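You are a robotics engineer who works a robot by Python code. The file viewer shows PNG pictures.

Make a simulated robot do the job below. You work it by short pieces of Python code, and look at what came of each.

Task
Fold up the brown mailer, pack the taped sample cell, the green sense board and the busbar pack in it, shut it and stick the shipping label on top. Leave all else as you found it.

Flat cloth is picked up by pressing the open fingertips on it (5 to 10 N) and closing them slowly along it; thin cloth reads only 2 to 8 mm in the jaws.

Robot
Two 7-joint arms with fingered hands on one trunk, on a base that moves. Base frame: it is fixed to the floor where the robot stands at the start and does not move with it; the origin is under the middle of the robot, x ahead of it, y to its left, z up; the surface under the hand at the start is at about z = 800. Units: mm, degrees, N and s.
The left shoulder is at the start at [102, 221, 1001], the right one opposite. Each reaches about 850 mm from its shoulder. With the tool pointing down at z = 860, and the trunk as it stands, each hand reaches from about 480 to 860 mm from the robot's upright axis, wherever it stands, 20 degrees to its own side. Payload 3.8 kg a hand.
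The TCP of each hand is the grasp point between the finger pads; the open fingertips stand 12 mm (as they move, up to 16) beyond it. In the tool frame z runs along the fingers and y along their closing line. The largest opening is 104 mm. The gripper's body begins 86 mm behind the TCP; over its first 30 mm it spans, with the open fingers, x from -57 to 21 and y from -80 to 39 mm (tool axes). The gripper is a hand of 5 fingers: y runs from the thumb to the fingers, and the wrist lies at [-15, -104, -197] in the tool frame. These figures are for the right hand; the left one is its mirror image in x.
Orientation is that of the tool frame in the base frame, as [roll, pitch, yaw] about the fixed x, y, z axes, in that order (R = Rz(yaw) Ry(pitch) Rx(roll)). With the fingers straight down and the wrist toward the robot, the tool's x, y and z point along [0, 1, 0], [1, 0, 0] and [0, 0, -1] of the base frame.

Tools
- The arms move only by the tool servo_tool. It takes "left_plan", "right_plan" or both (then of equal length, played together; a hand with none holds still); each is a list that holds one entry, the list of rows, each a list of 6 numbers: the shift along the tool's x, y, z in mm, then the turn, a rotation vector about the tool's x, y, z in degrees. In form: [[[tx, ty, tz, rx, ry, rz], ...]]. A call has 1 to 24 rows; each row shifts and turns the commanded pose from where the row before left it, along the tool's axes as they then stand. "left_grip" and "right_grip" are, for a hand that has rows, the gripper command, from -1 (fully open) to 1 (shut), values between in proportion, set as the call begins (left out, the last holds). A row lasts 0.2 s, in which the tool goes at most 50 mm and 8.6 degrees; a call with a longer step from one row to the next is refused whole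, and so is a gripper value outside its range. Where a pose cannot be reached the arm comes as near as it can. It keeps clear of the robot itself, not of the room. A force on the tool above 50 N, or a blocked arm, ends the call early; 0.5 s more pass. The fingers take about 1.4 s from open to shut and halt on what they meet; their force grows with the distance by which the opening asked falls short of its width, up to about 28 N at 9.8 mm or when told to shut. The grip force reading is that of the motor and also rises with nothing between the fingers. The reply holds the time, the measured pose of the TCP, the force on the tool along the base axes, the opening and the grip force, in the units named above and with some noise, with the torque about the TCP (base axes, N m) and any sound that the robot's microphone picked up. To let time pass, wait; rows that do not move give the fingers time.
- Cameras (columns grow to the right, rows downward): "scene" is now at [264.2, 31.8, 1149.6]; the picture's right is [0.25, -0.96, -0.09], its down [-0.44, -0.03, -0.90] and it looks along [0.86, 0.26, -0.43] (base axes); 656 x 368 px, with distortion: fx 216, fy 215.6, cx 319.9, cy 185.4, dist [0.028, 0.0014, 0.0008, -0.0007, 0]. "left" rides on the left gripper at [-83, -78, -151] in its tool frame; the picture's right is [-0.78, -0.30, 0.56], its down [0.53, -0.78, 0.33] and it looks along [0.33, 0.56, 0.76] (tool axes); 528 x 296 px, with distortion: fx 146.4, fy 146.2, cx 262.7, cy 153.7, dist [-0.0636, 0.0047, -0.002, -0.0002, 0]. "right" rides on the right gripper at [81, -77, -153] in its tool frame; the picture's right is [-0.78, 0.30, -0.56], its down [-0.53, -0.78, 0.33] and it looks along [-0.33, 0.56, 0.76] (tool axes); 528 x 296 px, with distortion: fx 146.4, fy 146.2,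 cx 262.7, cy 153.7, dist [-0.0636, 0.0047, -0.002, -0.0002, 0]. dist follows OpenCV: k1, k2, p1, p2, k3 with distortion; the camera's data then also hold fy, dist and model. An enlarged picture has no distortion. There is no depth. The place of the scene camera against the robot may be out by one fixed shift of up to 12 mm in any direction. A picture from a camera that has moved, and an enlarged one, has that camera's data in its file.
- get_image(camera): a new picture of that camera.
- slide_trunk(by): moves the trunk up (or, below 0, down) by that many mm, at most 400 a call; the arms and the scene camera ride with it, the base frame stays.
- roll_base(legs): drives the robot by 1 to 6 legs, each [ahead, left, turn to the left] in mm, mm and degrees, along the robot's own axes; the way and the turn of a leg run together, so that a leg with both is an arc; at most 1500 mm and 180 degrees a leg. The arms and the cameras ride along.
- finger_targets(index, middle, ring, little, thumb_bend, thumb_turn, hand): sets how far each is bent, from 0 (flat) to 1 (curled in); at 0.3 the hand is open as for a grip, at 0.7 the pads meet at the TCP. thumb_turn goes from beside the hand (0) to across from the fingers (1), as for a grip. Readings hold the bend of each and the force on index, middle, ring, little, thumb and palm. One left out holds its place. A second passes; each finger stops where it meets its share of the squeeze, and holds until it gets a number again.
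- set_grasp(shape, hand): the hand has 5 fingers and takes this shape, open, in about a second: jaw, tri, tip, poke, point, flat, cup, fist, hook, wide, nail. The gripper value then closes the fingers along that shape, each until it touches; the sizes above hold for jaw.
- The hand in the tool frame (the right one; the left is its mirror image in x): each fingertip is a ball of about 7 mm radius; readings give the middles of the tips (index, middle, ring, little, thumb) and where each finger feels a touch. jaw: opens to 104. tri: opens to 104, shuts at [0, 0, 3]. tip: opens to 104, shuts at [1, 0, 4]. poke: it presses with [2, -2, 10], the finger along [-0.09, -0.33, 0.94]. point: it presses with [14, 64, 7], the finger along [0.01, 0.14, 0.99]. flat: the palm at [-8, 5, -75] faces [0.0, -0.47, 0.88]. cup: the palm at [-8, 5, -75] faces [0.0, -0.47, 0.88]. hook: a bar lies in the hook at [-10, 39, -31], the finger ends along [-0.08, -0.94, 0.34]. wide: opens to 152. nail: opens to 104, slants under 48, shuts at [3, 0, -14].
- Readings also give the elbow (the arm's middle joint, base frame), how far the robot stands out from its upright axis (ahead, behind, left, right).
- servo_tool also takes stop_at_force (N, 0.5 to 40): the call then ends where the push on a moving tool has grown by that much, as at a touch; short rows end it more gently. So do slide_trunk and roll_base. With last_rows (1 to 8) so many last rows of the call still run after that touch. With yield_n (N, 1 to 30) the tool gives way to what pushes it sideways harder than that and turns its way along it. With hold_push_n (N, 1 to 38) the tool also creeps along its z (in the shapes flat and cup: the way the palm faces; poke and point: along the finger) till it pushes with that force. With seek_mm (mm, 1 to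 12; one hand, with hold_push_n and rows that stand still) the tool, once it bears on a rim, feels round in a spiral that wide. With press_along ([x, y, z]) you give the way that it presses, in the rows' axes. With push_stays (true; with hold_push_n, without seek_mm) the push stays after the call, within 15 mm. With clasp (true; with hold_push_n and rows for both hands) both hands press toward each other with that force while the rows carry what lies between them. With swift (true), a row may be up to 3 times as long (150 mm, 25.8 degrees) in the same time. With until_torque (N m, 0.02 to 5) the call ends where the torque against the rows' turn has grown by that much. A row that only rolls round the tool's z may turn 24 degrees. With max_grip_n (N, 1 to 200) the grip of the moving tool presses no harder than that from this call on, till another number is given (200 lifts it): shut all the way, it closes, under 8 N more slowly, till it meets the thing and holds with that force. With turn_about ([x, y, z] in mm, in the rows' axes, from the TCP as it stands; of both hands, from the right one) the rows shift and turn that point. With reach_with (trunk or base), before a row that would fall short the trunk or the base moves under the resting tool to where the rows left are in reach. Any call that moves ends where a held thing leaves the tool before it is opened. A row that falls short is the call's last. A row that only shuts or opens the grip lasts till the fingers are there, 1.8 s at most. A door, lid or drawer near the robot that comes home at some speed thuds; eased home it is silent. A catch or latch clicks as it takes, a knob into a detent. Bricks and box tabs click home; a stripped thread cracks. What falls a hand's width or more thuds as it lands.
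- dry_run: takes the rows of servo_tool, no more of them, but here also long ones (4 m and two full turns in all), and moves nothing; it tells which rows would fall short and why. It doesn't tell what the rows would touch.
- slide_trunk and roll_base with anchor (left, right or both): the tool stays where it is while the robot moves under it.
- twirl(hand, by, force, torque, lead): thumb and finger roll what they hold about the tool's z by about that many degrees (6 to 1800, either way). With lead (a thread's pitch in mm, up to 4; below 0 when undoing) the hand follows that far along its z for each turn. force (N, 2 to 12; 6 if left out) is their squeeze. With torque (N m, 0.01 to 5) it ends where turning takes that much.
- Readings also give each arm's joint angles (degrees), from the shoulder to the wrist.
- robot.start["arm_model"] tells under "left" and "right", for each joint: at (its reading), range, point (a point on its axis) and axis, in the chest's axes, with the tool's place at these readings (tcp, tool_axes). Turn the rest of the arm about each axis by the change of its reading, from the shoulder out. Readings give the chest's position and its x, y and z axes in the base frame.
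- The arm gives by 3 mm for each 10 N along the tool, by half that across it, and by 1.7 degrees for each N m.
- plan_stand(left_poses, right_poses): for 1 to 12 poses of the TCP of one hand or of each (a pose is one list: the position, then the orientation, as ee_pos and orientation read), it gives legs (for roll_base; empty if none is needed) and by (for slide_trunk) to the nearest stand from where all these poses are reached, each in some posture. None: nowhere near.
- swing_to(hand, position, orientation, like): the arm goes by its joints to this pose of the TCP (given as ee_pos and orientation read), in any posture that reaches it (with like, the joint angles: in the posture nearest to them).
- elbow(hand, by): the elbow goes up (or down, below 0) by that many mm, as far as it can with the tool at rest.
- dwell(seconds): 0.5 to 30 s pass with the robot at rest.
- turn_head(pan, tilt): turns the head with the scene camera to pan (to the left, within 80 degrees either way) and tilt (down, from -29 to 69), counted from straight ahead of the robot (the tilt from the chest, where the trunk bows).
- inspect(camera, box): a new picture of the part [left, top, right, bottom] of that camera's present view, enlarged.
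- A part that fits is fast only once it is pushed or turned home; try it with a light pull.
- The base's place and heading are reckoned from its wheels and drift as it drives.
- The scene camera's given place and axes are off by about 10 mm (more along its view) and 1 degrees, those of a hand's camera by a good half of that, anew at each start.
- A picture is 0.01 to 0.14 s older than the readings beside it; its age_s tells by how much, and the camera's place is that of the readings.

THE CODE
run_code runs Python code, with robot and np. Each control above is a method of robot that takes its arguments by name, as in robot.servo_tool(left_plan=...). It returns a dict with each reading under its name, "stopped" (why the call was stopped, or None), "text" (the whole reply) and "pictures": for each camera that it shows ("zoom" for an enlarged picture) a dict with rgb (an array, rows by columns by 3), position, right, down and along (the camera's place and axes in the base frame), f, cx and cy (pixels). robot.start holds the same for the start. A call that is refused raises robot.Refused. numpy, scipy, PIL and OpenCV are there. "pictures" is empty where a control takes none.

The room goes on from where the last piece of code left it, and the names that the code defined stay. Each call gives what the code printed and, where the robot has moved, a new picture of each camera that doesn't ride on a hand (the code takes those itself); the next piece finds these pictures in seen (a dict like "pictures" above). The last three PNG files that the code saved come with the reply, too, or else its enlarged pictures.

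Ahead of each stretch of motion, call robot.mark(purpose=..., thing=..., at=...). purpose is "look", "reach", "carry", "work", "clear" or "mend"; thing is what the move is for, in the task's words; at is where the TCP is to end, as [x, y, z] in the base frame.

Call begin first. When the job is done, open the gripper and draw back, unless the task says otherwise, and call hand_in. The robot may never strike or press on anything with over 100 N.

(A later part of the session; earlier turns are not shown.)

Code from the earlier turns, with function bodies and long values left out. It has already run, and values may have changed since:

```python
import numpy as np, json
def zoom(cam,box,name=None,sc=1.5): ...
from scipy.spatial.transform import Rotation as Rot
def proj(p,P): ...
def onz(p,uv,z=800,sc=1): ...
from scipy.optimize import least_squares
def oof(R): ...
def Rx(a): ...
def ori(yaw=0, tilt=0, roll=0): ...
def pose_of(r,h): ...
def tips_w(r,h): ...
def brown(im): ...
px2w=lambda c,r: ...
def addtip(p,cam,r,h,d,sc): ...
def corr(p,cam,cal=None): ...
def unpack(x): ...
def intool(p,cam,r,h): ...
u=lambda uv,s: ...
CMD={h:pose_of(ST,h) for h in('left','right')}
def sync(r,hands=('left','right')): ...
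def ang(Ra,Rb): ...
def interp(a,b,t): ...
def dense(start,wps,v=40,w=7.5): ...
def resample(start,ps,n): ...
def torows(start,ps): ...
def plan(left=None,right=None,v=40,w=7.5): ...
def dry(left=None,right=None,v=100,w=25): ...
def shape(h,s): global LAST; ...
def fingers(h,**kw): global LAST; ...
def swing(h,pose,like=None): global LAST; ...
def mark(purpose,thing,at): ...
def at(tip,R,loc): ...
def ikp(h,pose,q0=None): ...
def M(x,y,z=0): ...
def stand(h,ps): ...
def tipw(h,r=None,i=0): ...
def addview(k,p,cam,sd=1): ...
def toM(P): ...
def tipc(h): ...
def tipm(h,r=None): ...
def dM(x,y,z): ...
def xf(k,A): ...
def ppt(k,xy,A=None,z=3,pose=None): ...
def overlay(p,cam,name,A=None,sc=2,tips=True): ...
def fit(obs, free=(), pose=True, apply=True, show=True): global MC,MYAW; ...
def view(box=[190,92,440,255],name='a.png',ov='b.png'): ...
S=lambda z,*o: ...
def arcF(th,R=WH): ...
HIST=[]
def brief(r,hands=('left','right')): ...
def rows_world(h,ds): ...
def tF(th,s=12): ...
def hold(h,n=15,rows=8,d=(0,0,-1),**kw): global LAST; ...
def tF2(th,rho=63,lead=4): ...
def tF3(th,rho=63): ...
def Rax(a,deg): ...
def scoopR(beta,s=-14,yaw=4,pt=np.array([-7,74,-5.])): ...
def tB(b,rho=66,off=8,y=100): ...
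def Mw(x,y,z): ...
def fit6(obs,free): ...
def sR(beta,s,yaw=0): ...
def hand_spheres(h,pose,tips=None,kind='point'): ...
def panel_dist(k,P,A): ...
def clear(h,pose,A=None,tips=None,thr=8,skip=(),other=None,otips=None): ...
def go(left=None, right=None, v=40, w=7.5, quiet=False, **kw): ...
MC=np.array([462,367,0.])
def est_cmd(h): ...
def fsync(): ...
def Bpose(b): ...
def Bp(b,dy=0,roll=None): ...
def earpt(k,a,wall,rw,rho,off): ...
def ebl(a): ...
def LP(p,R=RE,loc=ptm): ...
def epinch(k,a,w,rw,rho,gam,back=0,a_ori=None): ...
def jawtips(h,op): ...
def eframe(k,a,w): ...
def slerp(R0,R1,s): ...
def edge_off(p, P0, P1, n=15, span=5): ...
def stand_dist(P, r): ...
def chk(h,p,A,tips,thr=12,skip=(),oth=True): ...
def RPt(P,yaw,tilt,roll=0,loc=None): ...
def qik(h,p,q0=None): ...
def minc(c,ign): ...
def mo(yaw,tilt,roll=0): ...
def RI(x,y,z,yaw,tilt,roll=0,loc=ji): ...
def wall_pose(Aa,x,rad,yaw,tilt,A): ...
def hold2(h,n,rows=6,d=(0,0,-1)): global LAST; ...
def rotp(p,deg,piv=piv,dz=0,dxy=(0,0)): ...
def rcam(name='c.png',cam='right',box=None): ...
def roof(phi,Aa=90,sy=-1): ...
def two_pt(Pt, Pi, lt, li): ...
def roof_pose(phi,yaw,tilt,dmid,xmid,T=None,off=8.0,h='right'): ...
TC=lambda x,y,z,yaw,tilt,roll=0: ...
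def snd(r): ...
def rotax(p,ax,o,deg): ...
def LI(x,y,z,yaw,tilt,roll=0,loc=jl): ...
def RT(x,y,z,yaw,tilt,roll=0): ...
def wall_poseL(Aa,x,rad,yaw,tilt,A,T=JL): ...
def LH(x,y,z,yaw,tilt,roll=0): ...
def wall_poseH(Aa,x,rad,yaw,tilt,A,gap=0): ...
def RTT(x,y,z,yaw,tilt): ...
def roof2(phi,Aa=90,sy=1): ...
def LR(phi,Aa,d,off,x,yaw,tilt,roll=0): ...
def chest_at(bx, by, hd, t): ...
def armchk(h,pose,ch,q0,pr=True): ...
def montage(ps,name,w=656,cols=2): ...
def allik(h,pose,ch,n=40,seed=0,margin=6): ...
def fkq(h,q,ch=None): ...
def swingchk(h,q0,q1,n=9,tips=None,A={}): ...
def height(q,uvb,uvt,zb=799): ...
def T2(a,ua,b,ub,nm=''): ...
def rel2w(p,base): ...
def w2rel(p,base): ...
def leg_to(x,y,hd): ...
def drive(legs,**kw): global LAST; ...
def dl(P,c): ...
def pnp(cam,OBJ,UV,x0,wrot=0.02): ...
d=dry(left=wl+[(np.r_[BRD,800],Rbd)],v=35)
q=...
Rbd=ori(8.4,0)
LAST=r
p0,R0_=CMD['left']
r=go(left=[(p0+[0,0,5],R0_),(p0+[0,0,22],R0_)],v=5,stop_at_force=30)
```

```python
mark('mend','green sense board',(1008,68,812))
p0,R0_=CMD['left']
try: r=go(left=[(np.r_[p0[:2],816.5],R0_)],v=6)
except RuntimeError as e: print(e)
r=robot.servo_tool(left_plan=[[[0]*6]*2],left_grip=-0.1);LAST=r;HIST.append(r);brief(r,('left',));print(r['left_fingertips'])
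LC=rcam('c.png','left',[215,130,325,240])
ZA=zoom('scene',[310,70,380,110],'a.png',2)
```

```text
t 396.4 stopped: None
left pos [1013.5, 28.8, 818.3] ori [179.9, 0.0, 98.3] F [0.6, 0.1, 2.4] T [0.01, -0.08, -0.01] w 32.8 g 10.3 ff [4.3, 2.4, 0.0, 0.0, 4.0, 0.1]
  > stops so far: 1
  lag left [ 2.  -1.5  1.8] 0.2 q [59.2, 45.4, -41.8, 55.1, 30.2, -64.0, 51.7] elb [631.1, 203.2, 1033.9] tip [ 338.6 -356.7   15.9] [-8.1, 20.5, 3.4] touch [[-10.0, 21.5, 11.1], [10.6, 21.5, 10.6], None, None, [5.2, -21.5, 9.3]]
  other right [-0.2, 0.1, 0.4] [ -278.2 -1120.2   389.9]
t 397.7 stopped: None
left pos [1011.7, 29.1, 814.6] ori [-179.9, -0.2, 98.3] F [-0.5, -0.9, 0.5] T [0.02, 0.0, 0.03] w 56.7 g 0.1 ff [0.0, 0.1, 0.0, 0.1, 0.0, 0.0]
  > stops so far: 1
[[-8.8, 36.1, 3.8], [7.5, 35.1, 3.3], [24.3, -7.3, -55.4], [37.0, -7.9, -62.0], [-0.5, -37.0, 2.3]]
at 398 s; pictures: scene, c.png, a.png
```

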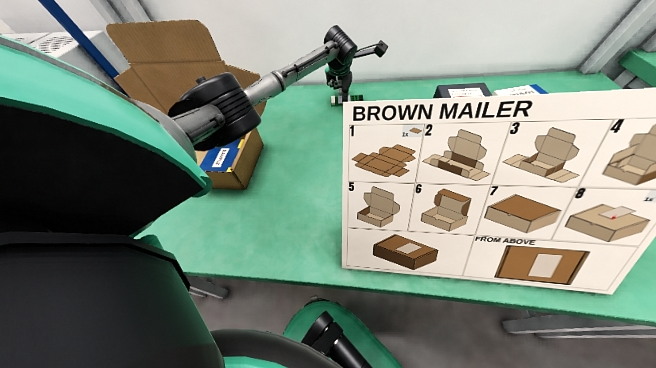

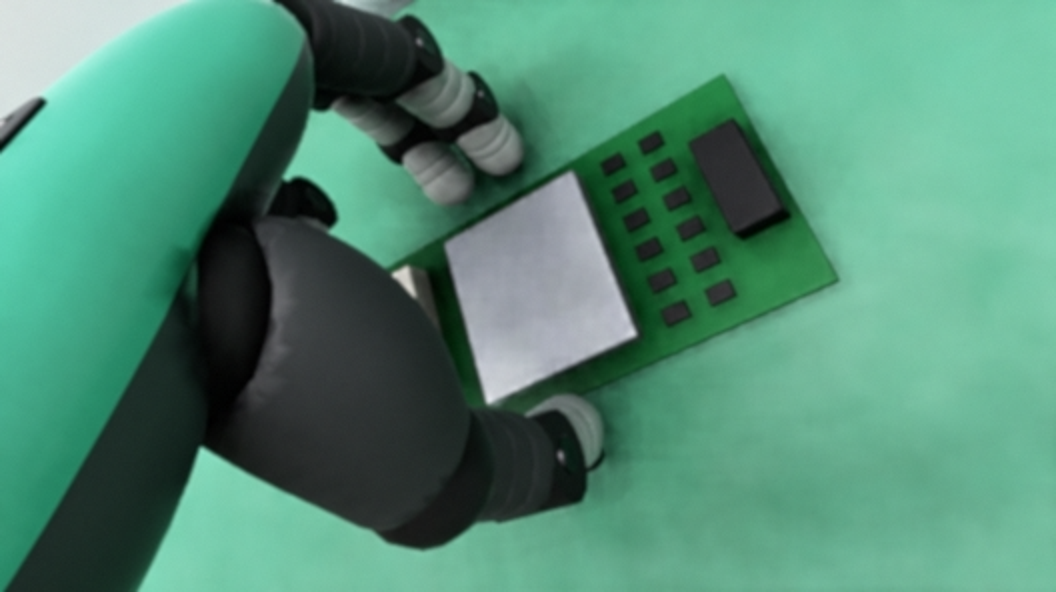

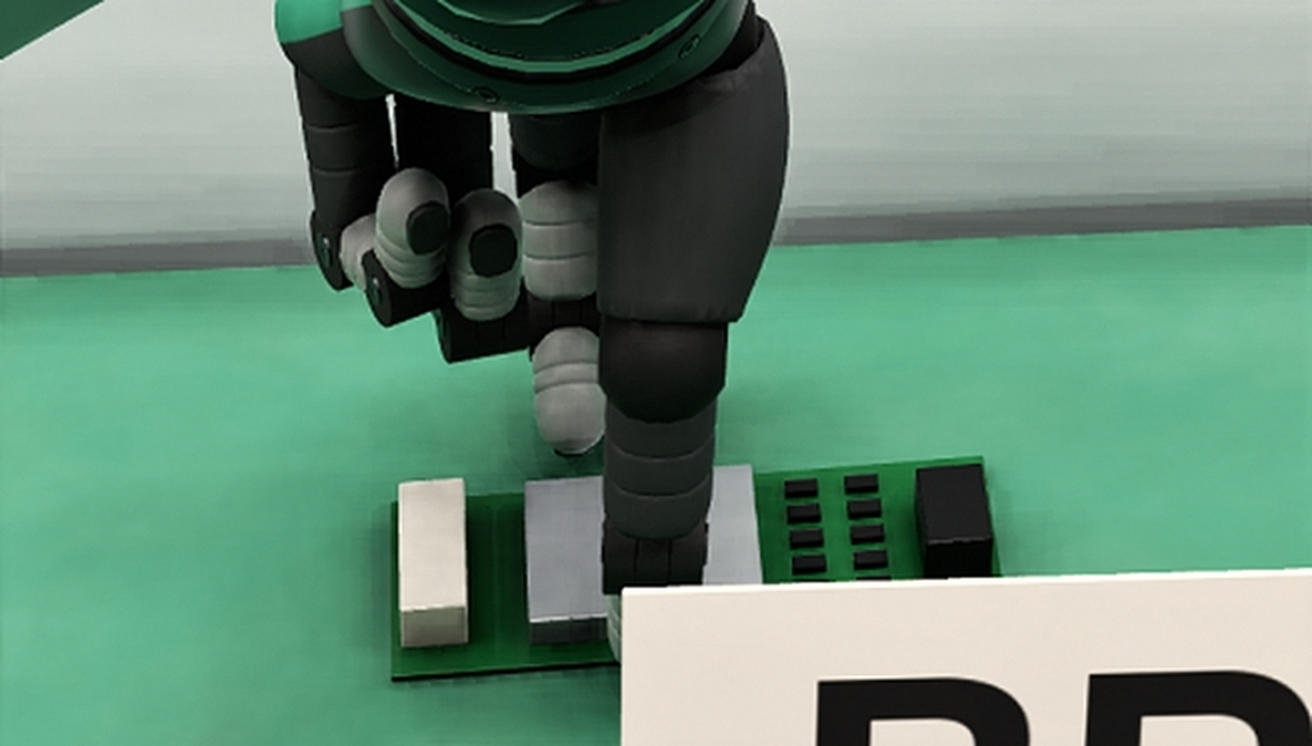

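```python
a=corr(ZA,'scene');b=corr(LC,'left')
Sh=np.array([onz(b,uv,804.7,2) for uv in [(445,241),(572,171),(637,336),(488,403)]]);print(np.round(Sh,1),Sh.mean(0))
Pc=np.array([onz(b,uv,800.6,2) for uv in [(723,74),(838,280)]]);print(Pc,np.degrees(np.arctan2(*(Pc[0]-Pc[1])[[1,0]])))
print('conn scene',np.round([onz(a,uv,808.3,2) for uv in [(400,482),(463,479),(466,605),(402,611)]],1),'shield scene',np.round([onz(a,uv,804.7,2) for uv in [(525,480),(531,621),(751,465)]],1))
print(height(a,(403,646),(402,611),800.6),height(a,(531,644),(531,621),800.6))
T2(a,(463,479),b,(409,265),'cFR')
```

```text
[[1033.9   52.1  804.7]
 [1037.3   10.8  804.7]
 [ 993.5    6.2  804.7]
 [ 989.8   47.8  804.7]] [1013.6   29.2  804.7]
[[1046.3  -31.8  800.6]
 [ 992.2  -37.2  800.6]] 5.651566207785161
conn scene [[1028.8   73.3  808.3]
 [1029.4   61.7  808.3]
 [ 990.1   57.8  808.3]
 [ 988.6   69.2  808.3]] shield scene [[1034.4   50.7  804.7]
 [ 990.3   46.3  804.7]
 [1037.7    9.2  804.7]]
(np.float64(7.0), np.float64(0.6757823400510901)) (np.float64(4.75), np.float64(0.4639244286580854))
cFR [1029.6   62.   808.5] [array([-0.8, -0.9]), array([0.8, 0.2])]
at 398 s; pictures: none, as the robot has not moved
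```

```python
sync(LAST,('left',));Rbd=ori(5.7,1.3)
r=go(left=[(np.array([1010.5,45,817.]),Rbd),(np.array([1009.3,66.5,816.]),Rbd)],v=14,quiet=True);print(r['left_ee_pos'],r['left_contact_force'])
r=go(left=[(np.array([1009.3,66.5,806.]),Rbd)],v=2,stop_at_force=2)
print(r['left_fingertips'],r['left_width'])
LC=rcam('c.png','left',[225,130,325,230])
ZA=zoom('scene',[310,70,380,110],'a.png',2)
```

```text
[1011.7, 66.6, 815.9] [0.5, -0.4, 0.6]
t 400.4 stopped: stopped in row 4 (left hand): the force on the tool changed by as much as was asked; the commanded pose now lies on the row's line, as far along as the tool got
left pos [1011.1, 66.4, 813.4] ori [178.7, 0.2, 95.9] F [0.1, 0.4, 1.3] T [0.0, 0.06, 0.03] w 57.2 g 0.0 ff [0.1, 0.0, 0.1, 0.0, 0.7, 0.0]
  > stops so far: 1
  lag left [ 1.8 -0.1  0. ] 0.3 q [53.3, 51.8, -39.6, 60.8, 33.6, -60.5, 49.7] elb [619.1, 240.7, 1033.7] tip [ 336.5 -320.8   11.8] [-8.8, 36.1, 3.8] touch [None, None, None, None, [-3.9, -40.5, 11.5]]
  other right [0.7, -0.1, 0.2] [ -277.8 -1120.2   389.6]
[[-8.8, 36.1, 3.8], [7.5, 35.1, 3.3], [24.3, -7.3, -55.4], [37.0, -7.9, -62.0], [-0.5, -37.0, 2.3]] 57.2
at 400 s; pictures: scene, c.png, a.png
```

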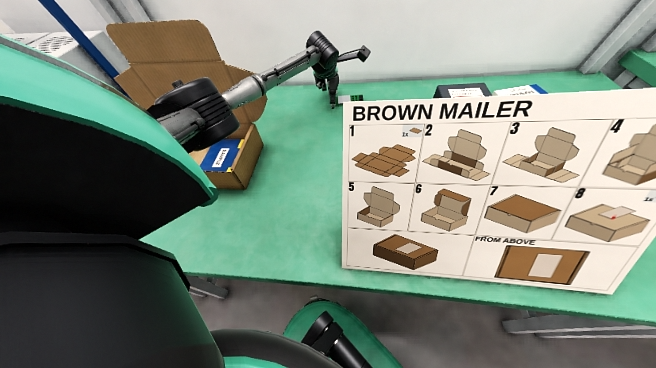

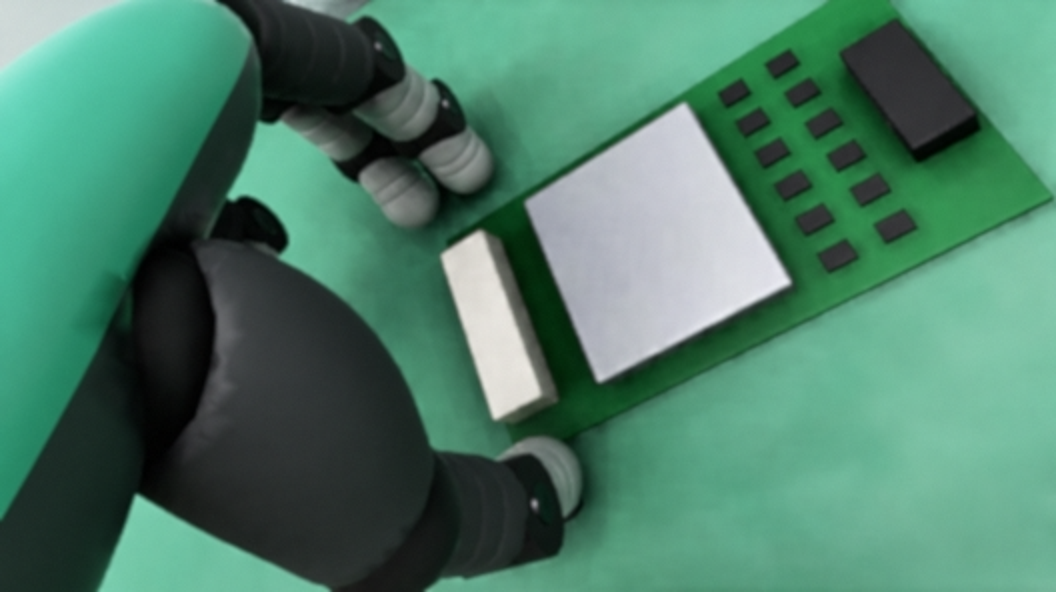

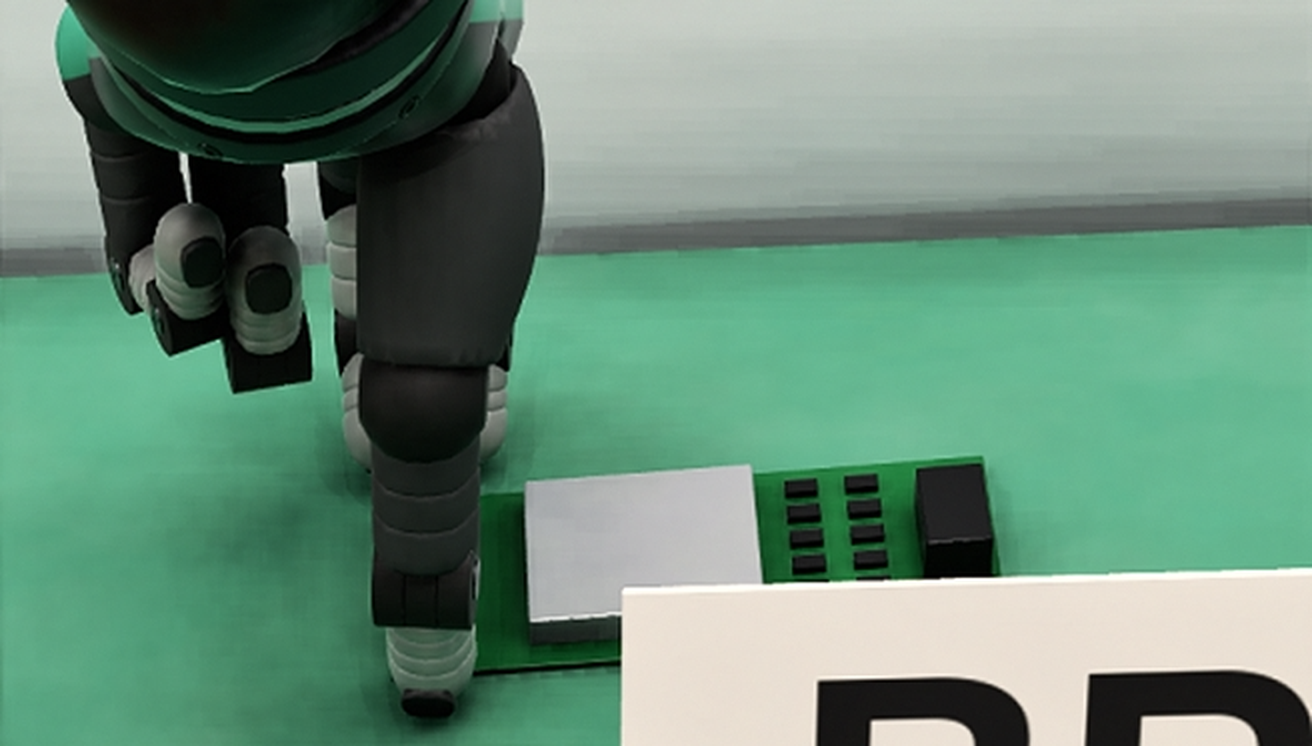

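```python
r=robot.servo_tool(left_plan=[[[0]*6]*7],left_grip=1,max_grip_n=12,hold_push_n=3);LAST=r;HIST.append(r);brief(r,('left',));print(r['left_fingertips'],r.get('left_touch'))
LC=rcam('b.png','left',[225,130,325,230])
sync(LAST,('left',));p0,R0_=CMD['left']
mark('carry','green sense board',M(40,60,15))
r=go(left=[(p0+[0,0,5],R0_),(p0+[0,0,24],R0_)],v=5,stop_at_force=30)
print(r['left_fingertips'],r['left_width'])
LC=rcam('c.png','left',[225,110,355,230])
ZA=zoom('scene',[310,70,380,110],'a.png',2)
```

```text
t 403.4 stopped: None
left pos [1013.1, 67.4, 814.5] ori [178.5, 0.3, 95.9] F [-0.2, 0.5, 2.4] T [-0.01, -0.1, 0.01] w 34.6 g 4.9 ff [4.7, 0.7, 0.0, 0.0, 5.0, 0.0]
  > stops so far: 1
[[-9.0, 23.2, 4.9], [8.7, 22.3, 3.6], [25.0, -6.1, -59.6], [36.8, -6.4, -66.2], [0.0, -28.3, 3.1]] [[-11.6, 24.6, 10.8], [3.8, 17.7, 3.9], None, None, [0.3, -23.8, 4.2]]
t 404.8 stopped: None
left pos [1011.3, 67.8, 836.6] ori [178.6, 0.2, 95.9] F [0.3, -0.4, -0.1] T [0.02, -0.01, 0.02] w 28.8 g 12.2 ff [11.2, 0.7, 0.1, 0.0, 10.8, 0.0]
  > stops so far: 1
  lag left [-1.8  0.4 -1.9] 0.1 q [54.3, 53.1, -38.7, 63.1, 34.2, -63.3, 49.0] elb [624.4, 245.6, 1039.9] tip [ 336.8 -319.4   35.1] [-9.0, 23.2, 4.9] touch [[-7.6, 19.3, 5.1], [3.4, 14.2, 2.3], None, None, [1.0, -21.8, 5.0]]
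  other right [0.2, 0.6, -0.4] [ -277.7 -1120.1   389.8]
[[-9.0, 23.2, 4.9], [9.0, 14.1, 1.2], [24.9, -3.6, -65.6], [36.9, -5.5, -70.1], [0.0, -25.8, 3.3]] 28.8
at 405 s; pictures: scene, b.png, c.png, a.png
```

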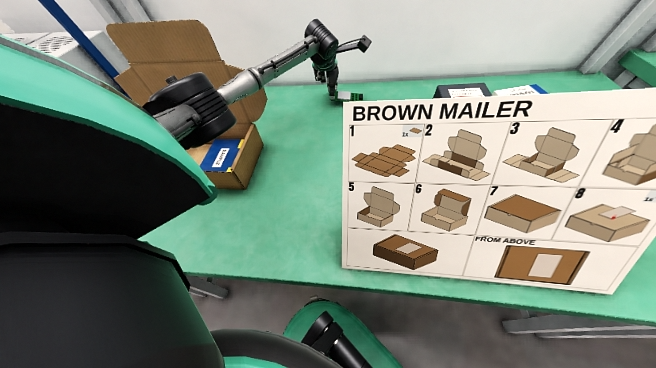

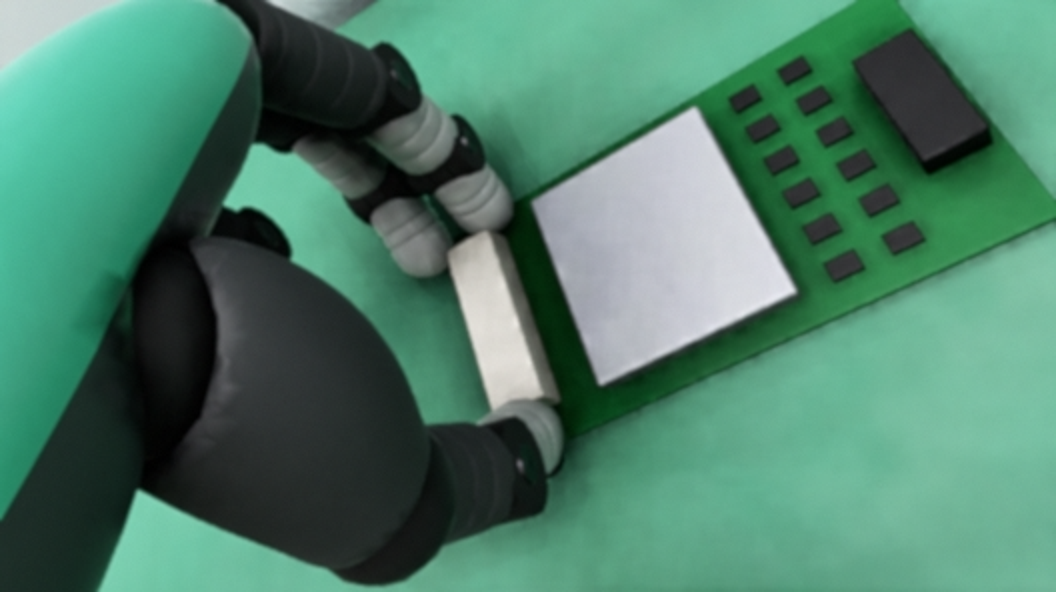

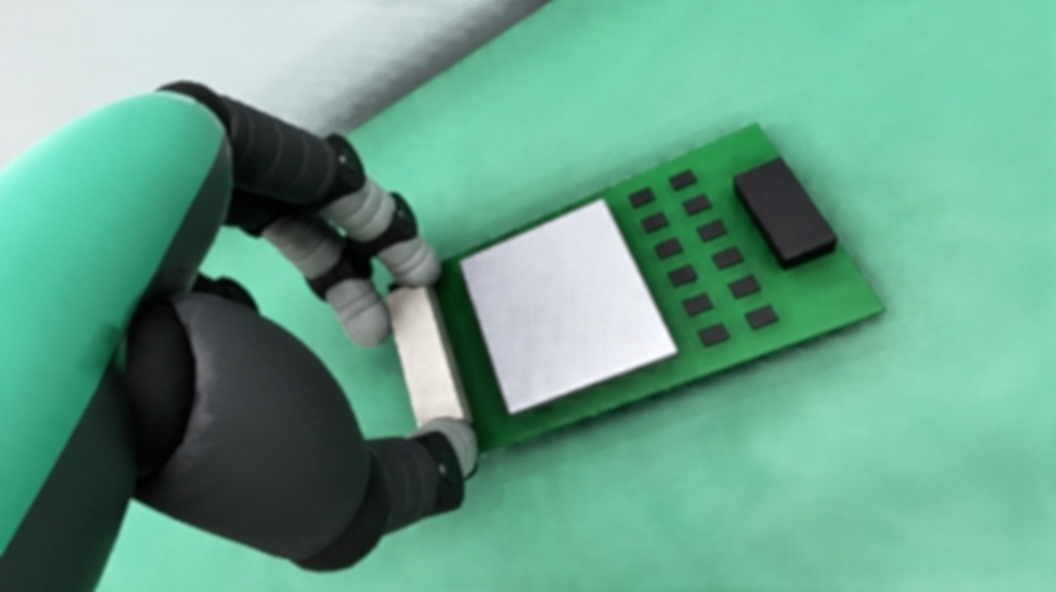

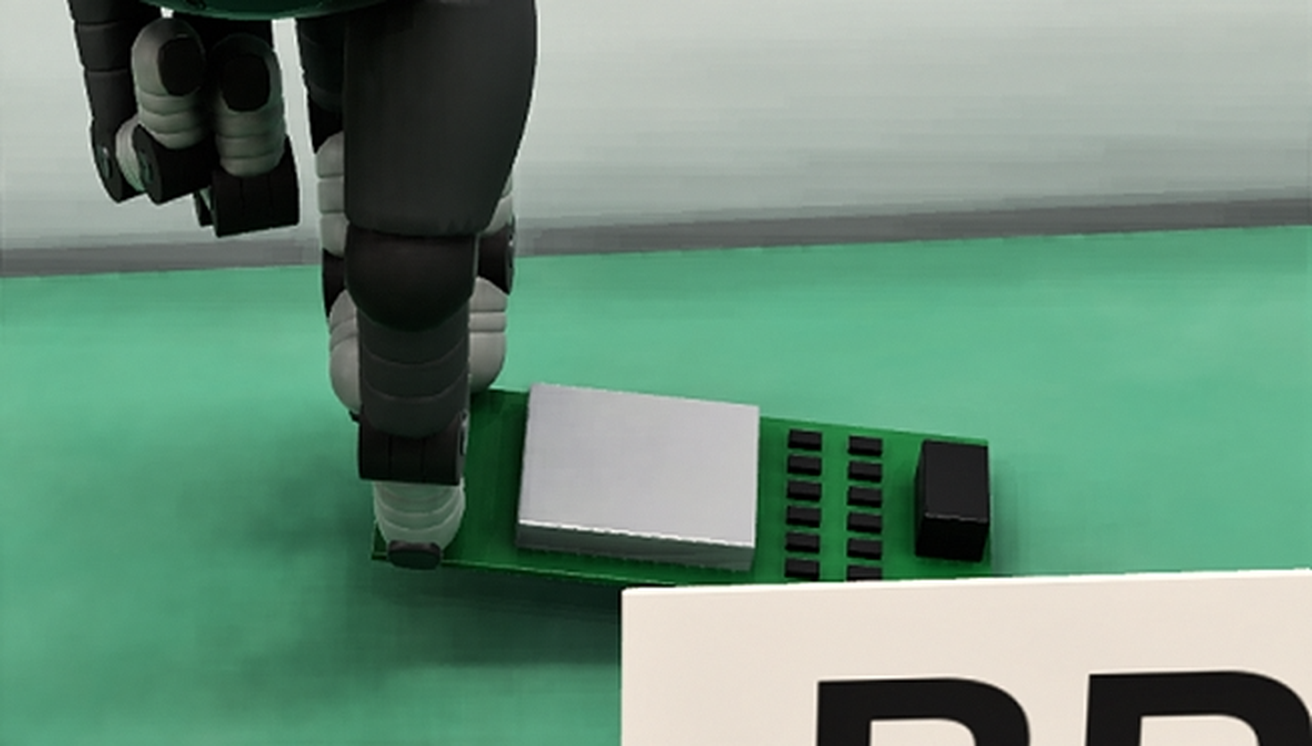

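```python
# board frame: origin at the connector's centre on the PCB top; x across (away), y along (to the left), z up
BO={'FR':(27.2,-100,0),'NR':(-27.2,-100,0),'sFL':(22,-17,4.3),'sFR':(22,-58.6,4.3),'sNR':(-22,-58.6,4.3),'sNL':(-22,-17,4.3)}
def brdpose(p,uvs,x0=None):
    b=corr(p,'left');pH,RH=pose_of(LAST,'left');O=np.array([BO[k] for k in uvs]+[(0,0,5)],float);UV=np.array([u(v,2) for v in uvs.values()])
    yaw=oof(RH)[2]-90
    def f(x):
        P=O@Rot.from_rotvec(np.radians(x[3:])).as_matrix().T+x[:3]
        return np.r_[(proj(b,P[:-1])-UV).ravel(),0.7*(P[-1]-(pH+RH@[-3,-1,5]))]
    s=least_squares(f,np.r_[pH-[0,0,10],0,0,yaw]);Rb_=Rot.from_rotvec(np.radians(s.x[3:])).as_matrix()
    print('origin',np.round(s.x[:3],1),'rpy',np.round(oof(Rb_),1),'res',np.round(s.fun,1),'far end',np.round(s.x[:3]+Rb_@[0,-100,-1.6],1));return s.x[:3],Rb_
brdpose(LC,{'FR':(757,123),'NR':(885,310),'sFL':(460,260),'sFR':(603,199),'sNR':(678,352),'sNL':(511,413)})
p0,R0_=CMD['left']
r=go(left=[(p0+[-12,-3,22],R0_)],v=8,stop_at_force=30)
print(r['left_fingertips'],r['left_width'])
LC=rcam('c.png','left',[225,110,355,230])
ZA=zoom('scene',[310,65,380,105],'a.png',2)
```

```text
origin [1010.7   64.7  825.2] rpy [9.2 1.8 1.5] res [-1.   0.   0.3  0.3 -0.  -0.1  0.7 -0.5  0.7 -0.  -1.1  0.3  0.1 -0.6 -1. ] far end [1012.8  -33.8  807.7]
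t 406.2 stopped: None
left pos [998.9, 64.1, 857.4] ori [178.5, 0.2, 95.9] F [-0.1, 0.3, -0.6] T [0.04, 0.02, -0.02] w 28.1 g 12.2 ff [11.4, 0.9, 0.0, 0.0, 10.9, 0.0]
  > stops so far: 1
  lag left [-2.2 -0.3 -3.1] 0.1 q [53.3, 55.7, -37.6, 69.5, 34.9, -67.3, 50.9] elb [621.4, 256.1, 1047.2] tip [ 324.3 -323.    56. ] [-9.0, 23.2, 4.9] touch [[-8.2, 20.1, 4.9], [2.6, 13.6, 3.0], None, None, [1.7, -22.7, 4.5]]
  other right [0.7, 0.0, 0.5] [ -277.7 -1120.1   389.8]
[[-9.0, 23.2, 4.9], [8.5, 13.5, 2.0], [25.6, -5.3, -66.6], [37.4, -6.3, -70.5], [-0.7, -25.3, 2.8]] 28.1
at 406 s; pictures: scene, c.png, a.png
```

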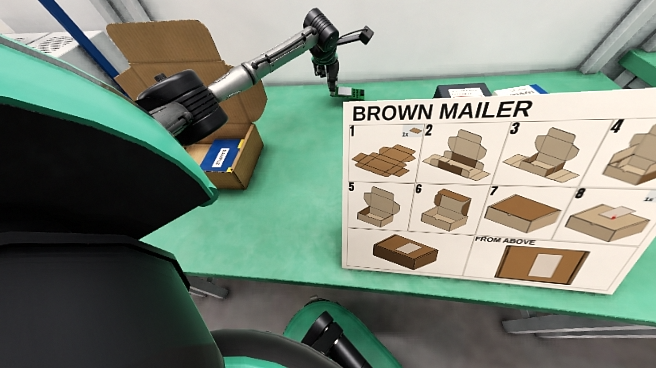

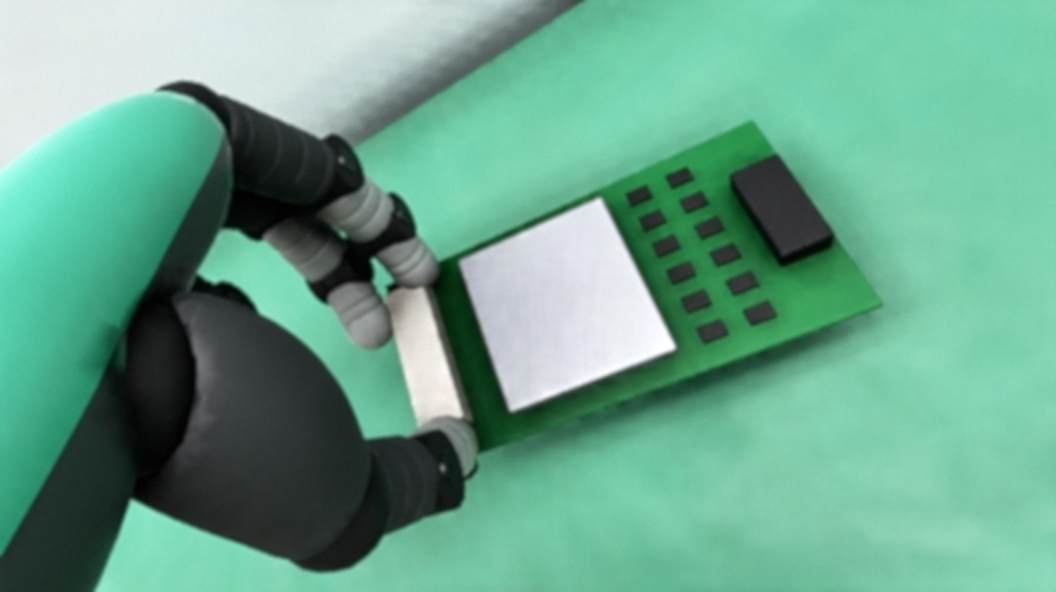

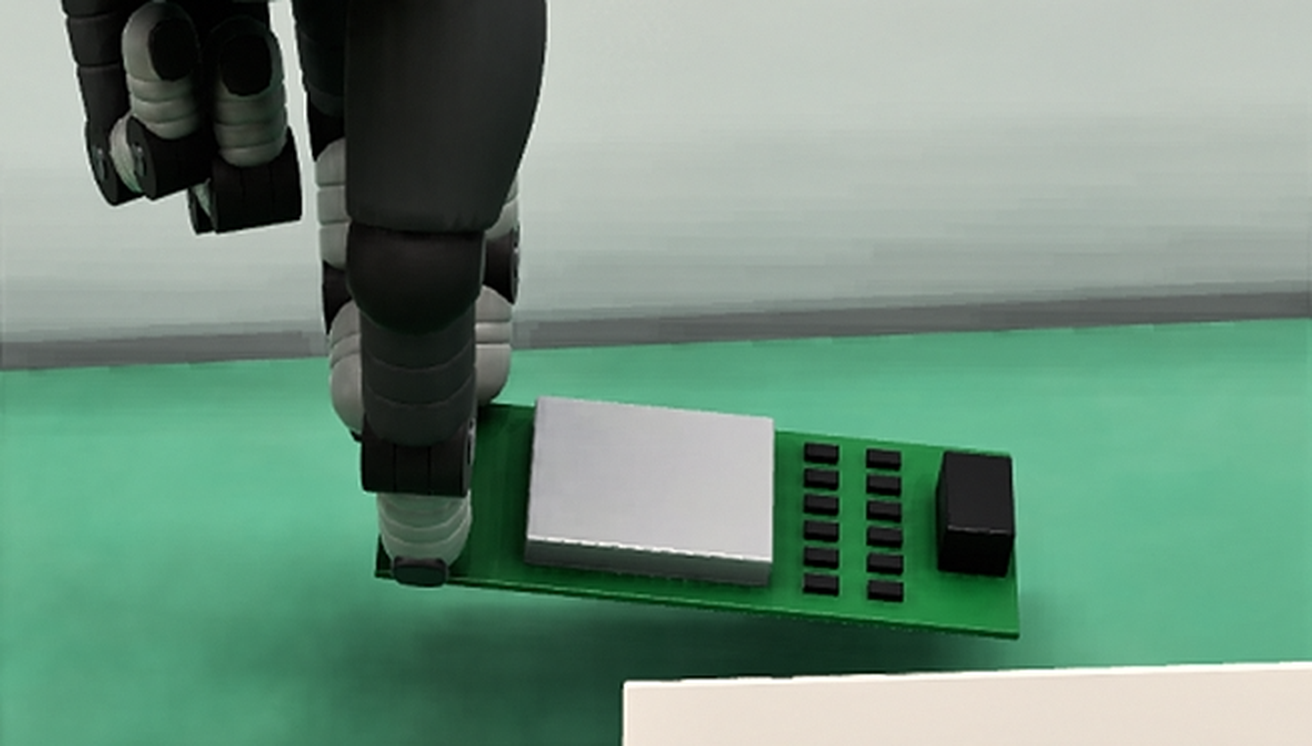

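```python
bp,bR=brdpose(LC,{'FR':(753,121),'NR':(883,305),'sFL':(459,259),'sFR':(601,197),'sNR':(677,349),'sNL':(510,412)})
pH,RH=pose_of(LAST,'left');BP=RH.T@(bp-pH);BR=RH.T@bR;print(BP)
BCORN=np.array([(27.2,9,-1.6),(-27.2,9,-1.6),(-27.2,-100,-1.6),(27.2,-100,-1.6)])
def brd_w(ps): return (BCORN@BR.T+BP)@ps[1].T+ps[0]
tipsB=[[-9,30,4],[8.5,30,3],[25,-6,-60],[37,-7,-65],[0,-32,3]]
def cellclear(h,ps,tips):
    P,rad,nm=hand_spheres(h,ps,tips);Q=np.array([toM(p) for p in P]);d=np.linalg.norm(np.maximum(np.abs(Q-[3,-37,15])-[73,51,13],0),axis=1)-rad;return round(d.min()),nm[int(d.argmin())]
for nm,ps_ in [('a',TC(29,60,15,-86,0)),('b',TC(30,60,15,-86,0,5)),('b-',TC(30,60,15,-86,0,-5)),('c',TC(-28,62,15,94,0)),('c5',TC(-28,62,15,94,0,5)),('c-5',TC(-28,62,15,94,0,-5))]:
    print(nm,np.round([toM(p) for p in brd_w(ps_)]).tolist(),{k:v for k,v in chk('left',ps_,{},tipsB,9).items() if not k.startswith(('base','table'))},cellclear('left',ps_,tipsB));ikp('left',ps_)
z=view([150,15,310,200],'a.png','b.png')
```

```text
origin [998.6  63.7 847.7] rpy [8.9 1.9 1.9] res [-0.6 -0.2  0.1  0.3  0.2  0.3  0.7 -0.3  0.6 -0.1 -0.5 -0.1  0.3  1.4  0.2] far end [1001.3  -34.8  830.7]
[-0.3 -0.6  9.7]
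a [[38.0, 33.0, 4.0], [38.0, 88.0, 7.0], [-70.0, 89.0, -10.0], [-70.0, 34.0, -13.0]] {'B:f3': 2, 'B:t3': 4, 'lid:f3': 0, 'lid:palm': 2, 'eBL:thenar': 7, 'SL:thenar': 3, 'IL:thenar': 2, 'IL:thumb': 6, 'dL:wrist': 7} (-2, 't1')
left [741. 442. 814.] q [ 133.  122. -120.   62.  110.  -90. -104.] err 0.0 0.0 elb [ 444.  432. 1065.] wr [ 747.  548. 1011.]
b [[40.0, 33.0, 4.0], [39.0, 88.0, 8.0], [-66.0, 89.0, -19.0], [-66.0, 35.0, -22.0]] {'B:f3': 7, 'B:t3': 7, 'lid:f3': 6, 'lid:palm': 9, 'eBL:thenar': 8, 'SL:thenar': 3, 'IL:thenar': 3, 'IL:thumb': 6} (-1, 't1')
left [742. 442. 814.] q [ 132.  126. -118.   67.  109.  -87. -105.] err 0.0 0.0 elb [ 425.  434. 1057.] wr [ 731.  546. 1012.]
b- [[38.0, 33.0, 3.0], [38.0, 88.0, 6.0], [-71.0, 89.0, -2.0], [-71.0, 34.0, -5.0]] {'B:f3': -6, 'B:t3': -1, 'B:palm': 5, 'lid:f3': -7, 'lid:t3': 8, 'lid:palm': -7, 'lid:wrist': 1, 'eBL:thenar': 7, 'SL:thenar': 2, 'IL:thenar': 2, 'IL:thumb': 6, 'dL:palm': 1, 'dL:wrist': -11} (-2, 't1')
left [742. 442. 814.] q [ 136.  118. -125.   56.  111.  -94. -103.] err 0.0 0.0 elb [ 466.  426. 1070.] wr [ 766.  549. 1009.]
c [[-37.0, 89.0, 4.0], [-37.0, 34.0, 7.0], [71.0, 33.0, -10.0], [71.0, 88.0, -13.0]] {'F:f3': 4, 'F:t3': 6, 'lid:cam': 0, 'eFL:f1': -2, 'eFL:t1': -2, 'AL:f1': 0, 'AL:t1': 0, 'SL:f1': 6, 'IL:f0': 5, 'IL:t0': 5, 'IL:f1': -7, 'IL:t1': -7} (3, 'thumb')
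left [684. 444. 814.] q [ 50. 121. -89. 114.  65. -70. 142.] err 0.0 0.0 elb [ 462.  425. 1245.] wr [ 677.  339. 1011.]
c5 [[-38.0, 89.0, 4.0], [-37.0, 34.0, 8.0], [68.0, 33.0, -19.0], [68.0, 87.0, -22.0]] {'lid:bracket': 3, 'lid:cam': -14, 'eFL:f1': -2, 'eFL:t1': -2, 'AL:f1': 0, 'AL:t1': 0, 'SL:f1': 5, 'IL:f0': 5, 'IL:t0': 5, 'IL:f1': -7, 'IL:t1': -7} (3, 'thumb')
left [684. 444. 814.] q [ 48. 118. -86. 111.  70. -73. 137.] err 0.0 0.0 elb [ 473.  422. 1241.] wr [ 694.  340. 1012.]
c-5 [[-36.0, 89.0, 3.0], [-36.0, 34.0, 6.0], [73.0, 33.0, -2.0], [73.0, 88.0, -5.0]] {'F:f3': -3, 'F:t3': 2, 'F:palm': 7, 'eFL:f1': -2, 'eFL:t1': -2, 'AL:f1': 1, 'AL:t1': 1, 'SL:f1': 6, 'IL:f0': 5, 'IL:t0': 5, 'IL:f1': -6, 'IL:t1': -6} (3, 'thumb')
left [684. 444. 814.] q [ 53. 122. -92. 118.  59. -68. 148.] err 0.0 0.0 elb [ 451.  429. 1246.] wr [ 660.  337. 1009.]
at 406 s; pictures: a.png, b.png
```

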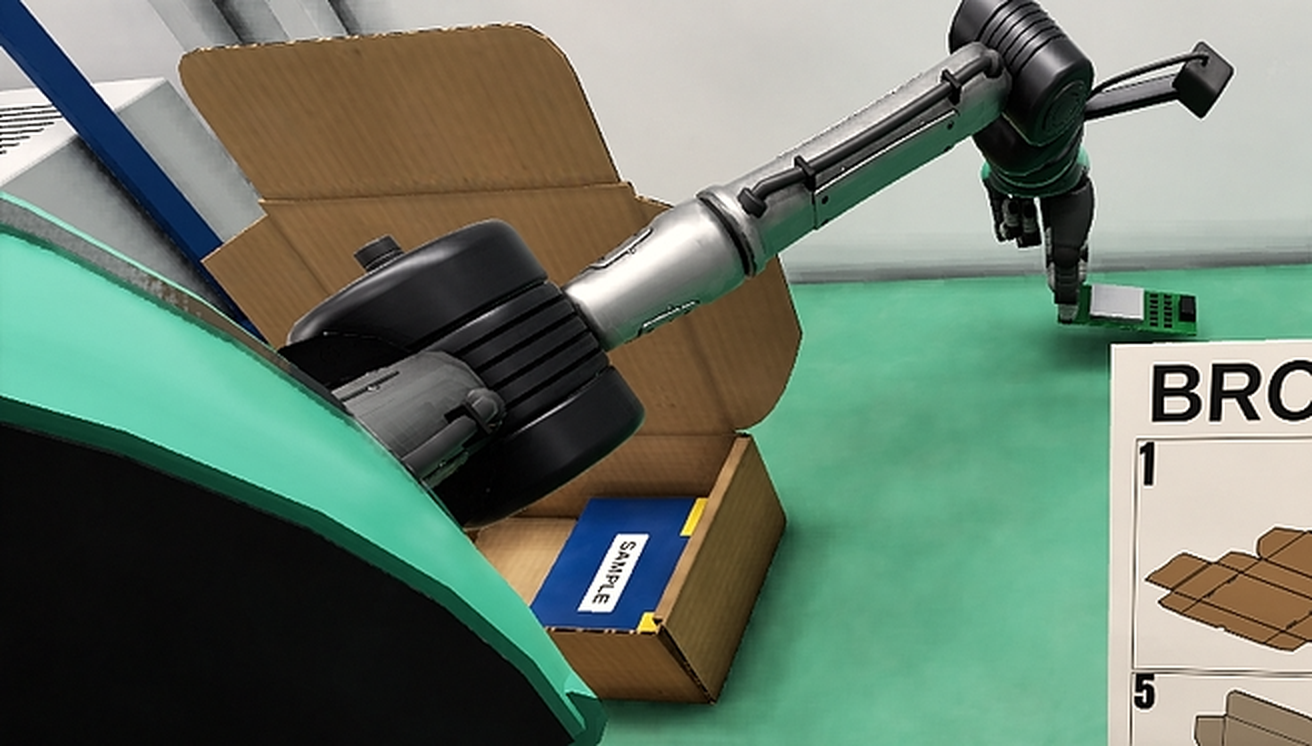

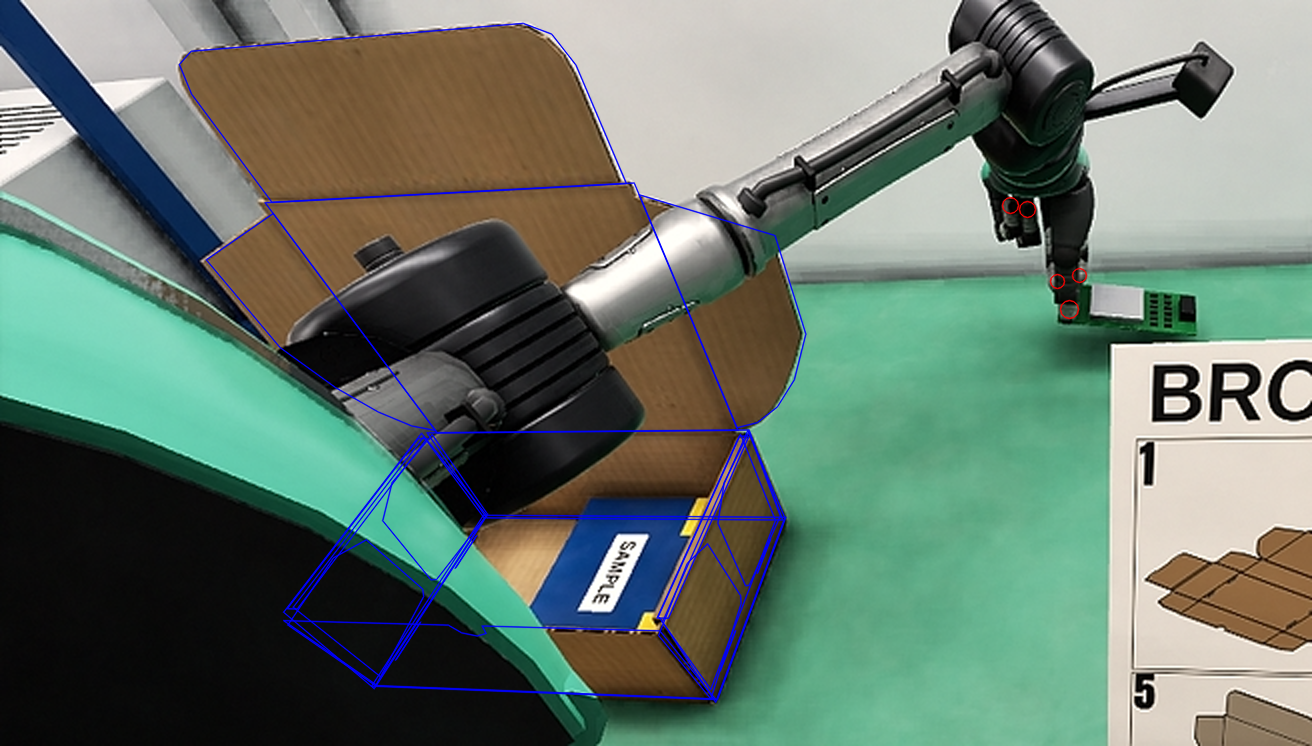

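```python
MC=MC+[-1,1,0]
sync(LAST,('left',))
Rp_=mo(-86,0,1)
wl=[(np.array([900,70,895.]),ori(-12,1)),(np.array([790,95,920.]),ori(-42,0)),(np.array([720,170,927.]),ori(-68,0)),(np.array([712,300,928.]),ori(-84,0)),(M(15,50,128),Rp_),(M(25,59,118),Rp_)]
d=dry(left=wl+[(M(27,59,22),Rp_)],v=30)
q=None
for p in wl: q=ikp('left',p,q);print(chk('left',p,{},LAST['left_fingertips'],20),np.round(brd_w(p)[2:]).tolist())
if 'every row' in d['text']:
    r=go(left=wl,v=30,w=6)
    LC=rcam('c.png','left',[200,70,420,270])
    z=view([150,15,310,200],'a.png',None)
```

```text
Traceback (most recent call last):
  File "code198", line 5, in <module>
    d=dry(left=wl+[(M(27,59,22),Rp_)],v=30)
  File "code19", line 45, in dry
    r=robot.dry_run(**{h+'_plan':[torows(CMD[h],x)] for h,x in P.items()});print(r['text']);return r
Refused: the rows must be a list of 1 to 24 entries
at 406 s; pictures: none, as the robot has not moved
```

```python
d=dry(left=wl+[(M(27,59,22),Rp_)],v=50,w=10)
q=None
for p in wl: q=ikp('left',p,q);print(chk('left',p,{},LAST['left_fingertips'],20),np.round(brd_w(p)[2:]).tolist())
if 'every row' in d['text']:
    r=go(left=wl,v=32,w=6.5)
    LC=rcam('c.png','left',[200,70,420,270])
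    z=view([150,15,310,200],'a.png',None)
```

```text
every row is in reach
left fingertips at the last pose, as now bent (base frame): [[731.0, 418.0, 816.0], [749.0, 430.0, 820.0], [762.0, 450.0, 888.0], [774.0, 452.0, 893.0], [737.0, 468.0, 819.0]]
left [900.  70. 895.] q [ 42.  81. -40. 100.  53. -60.  51.] err 0.0 0.0 elb [ 582.  355. 1113.] wr [ 798.  107. 1090.]
{} [[846.0, -17.0, 869.0], [898.0, -32.0, 867.0]]
left [790.  95. 920.] q [ 48. 108. -56. 120.  84. -36.  19.] err 0.0 0.0 elb [ 512.  409. 1217.] wr [ 722.  176. 1117.]
{} [[699.0, 47.0, 895.0], [737.0, 8.0, 892.0]]
left [720. 170. 927.] q [ 74. 123. -81. 123. 120. -44. -43.] err 0.0 0.0 elb [ 428.  445. 1211.] wr [ 695.  272. 1124.]
{} [[617.0, 167.0, 902.0], [634.0, 115.0, 899.0]]
left [712. 300. 928.] q [ 85. 128. -90. 104. 133. -69. -81.] err 0.0 0.0 elb [ 397.  454. 1189.] wr [ 716.  405. 1125.]
{} [[612.0, 325.0, 903.0], [614.0, 271.0, 900.0]]
left [726. 433. 927.] q [  87.  124.  -93.   76.  135.  -85. -101.] err 0.0 0.0 elb [ 416.  452. 1177.] wr [ 729.  538. 1125.]
{'lid:f3': 18, 'lid:palm': 20} [[627.0, 461.0, 900.0], [628.0, 407.0, 897.0]]
left [736. 442. 917.] q [  88.  121.  -95.   71.  136.  -85. -103.] err 0.0 0.0 elb [ 430.  450. 1172.] wr [ 739.  547. 1115.]
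{'lid:f3': 8, 'lid:t3': 12, 'lid:palm': 10, 'tuck:palm': 17} [[637.0, 470.0, 890.0], [638.0, 416.0, 887.0]]
t 411.6 stopped: None
left pos [737.2, 446.5, 918.4] ori [179.8, -0.7, 4.4] F [0.0, -0.5, -0.2] T [0.02, 0.03, -0.01] w 28.3 g 11.9 ff [11.0, 0.2, 0.0, 0.1, 10.8, 0.0]
  > stops so far: 1
  lag left [1.4 4.1 1.4] 0.4 q [79.2, 119.9, -92.7, 70.2, 142.3, -83.7, -106.7] elb [438.5, 447.1, 1191.9] tip [ 23.2  22.4 116. ] [-9.0, 23.2, 4.9] touch [[-9.4, 19.8, 5.4], None, None, None, [-0.9, -21.0, 3.6]]
  other right [0.2, 0.2, 0.0] [ -276.8 -1121.1   389.8]
at 412 s; pictures: scene, c.png, a.png
```

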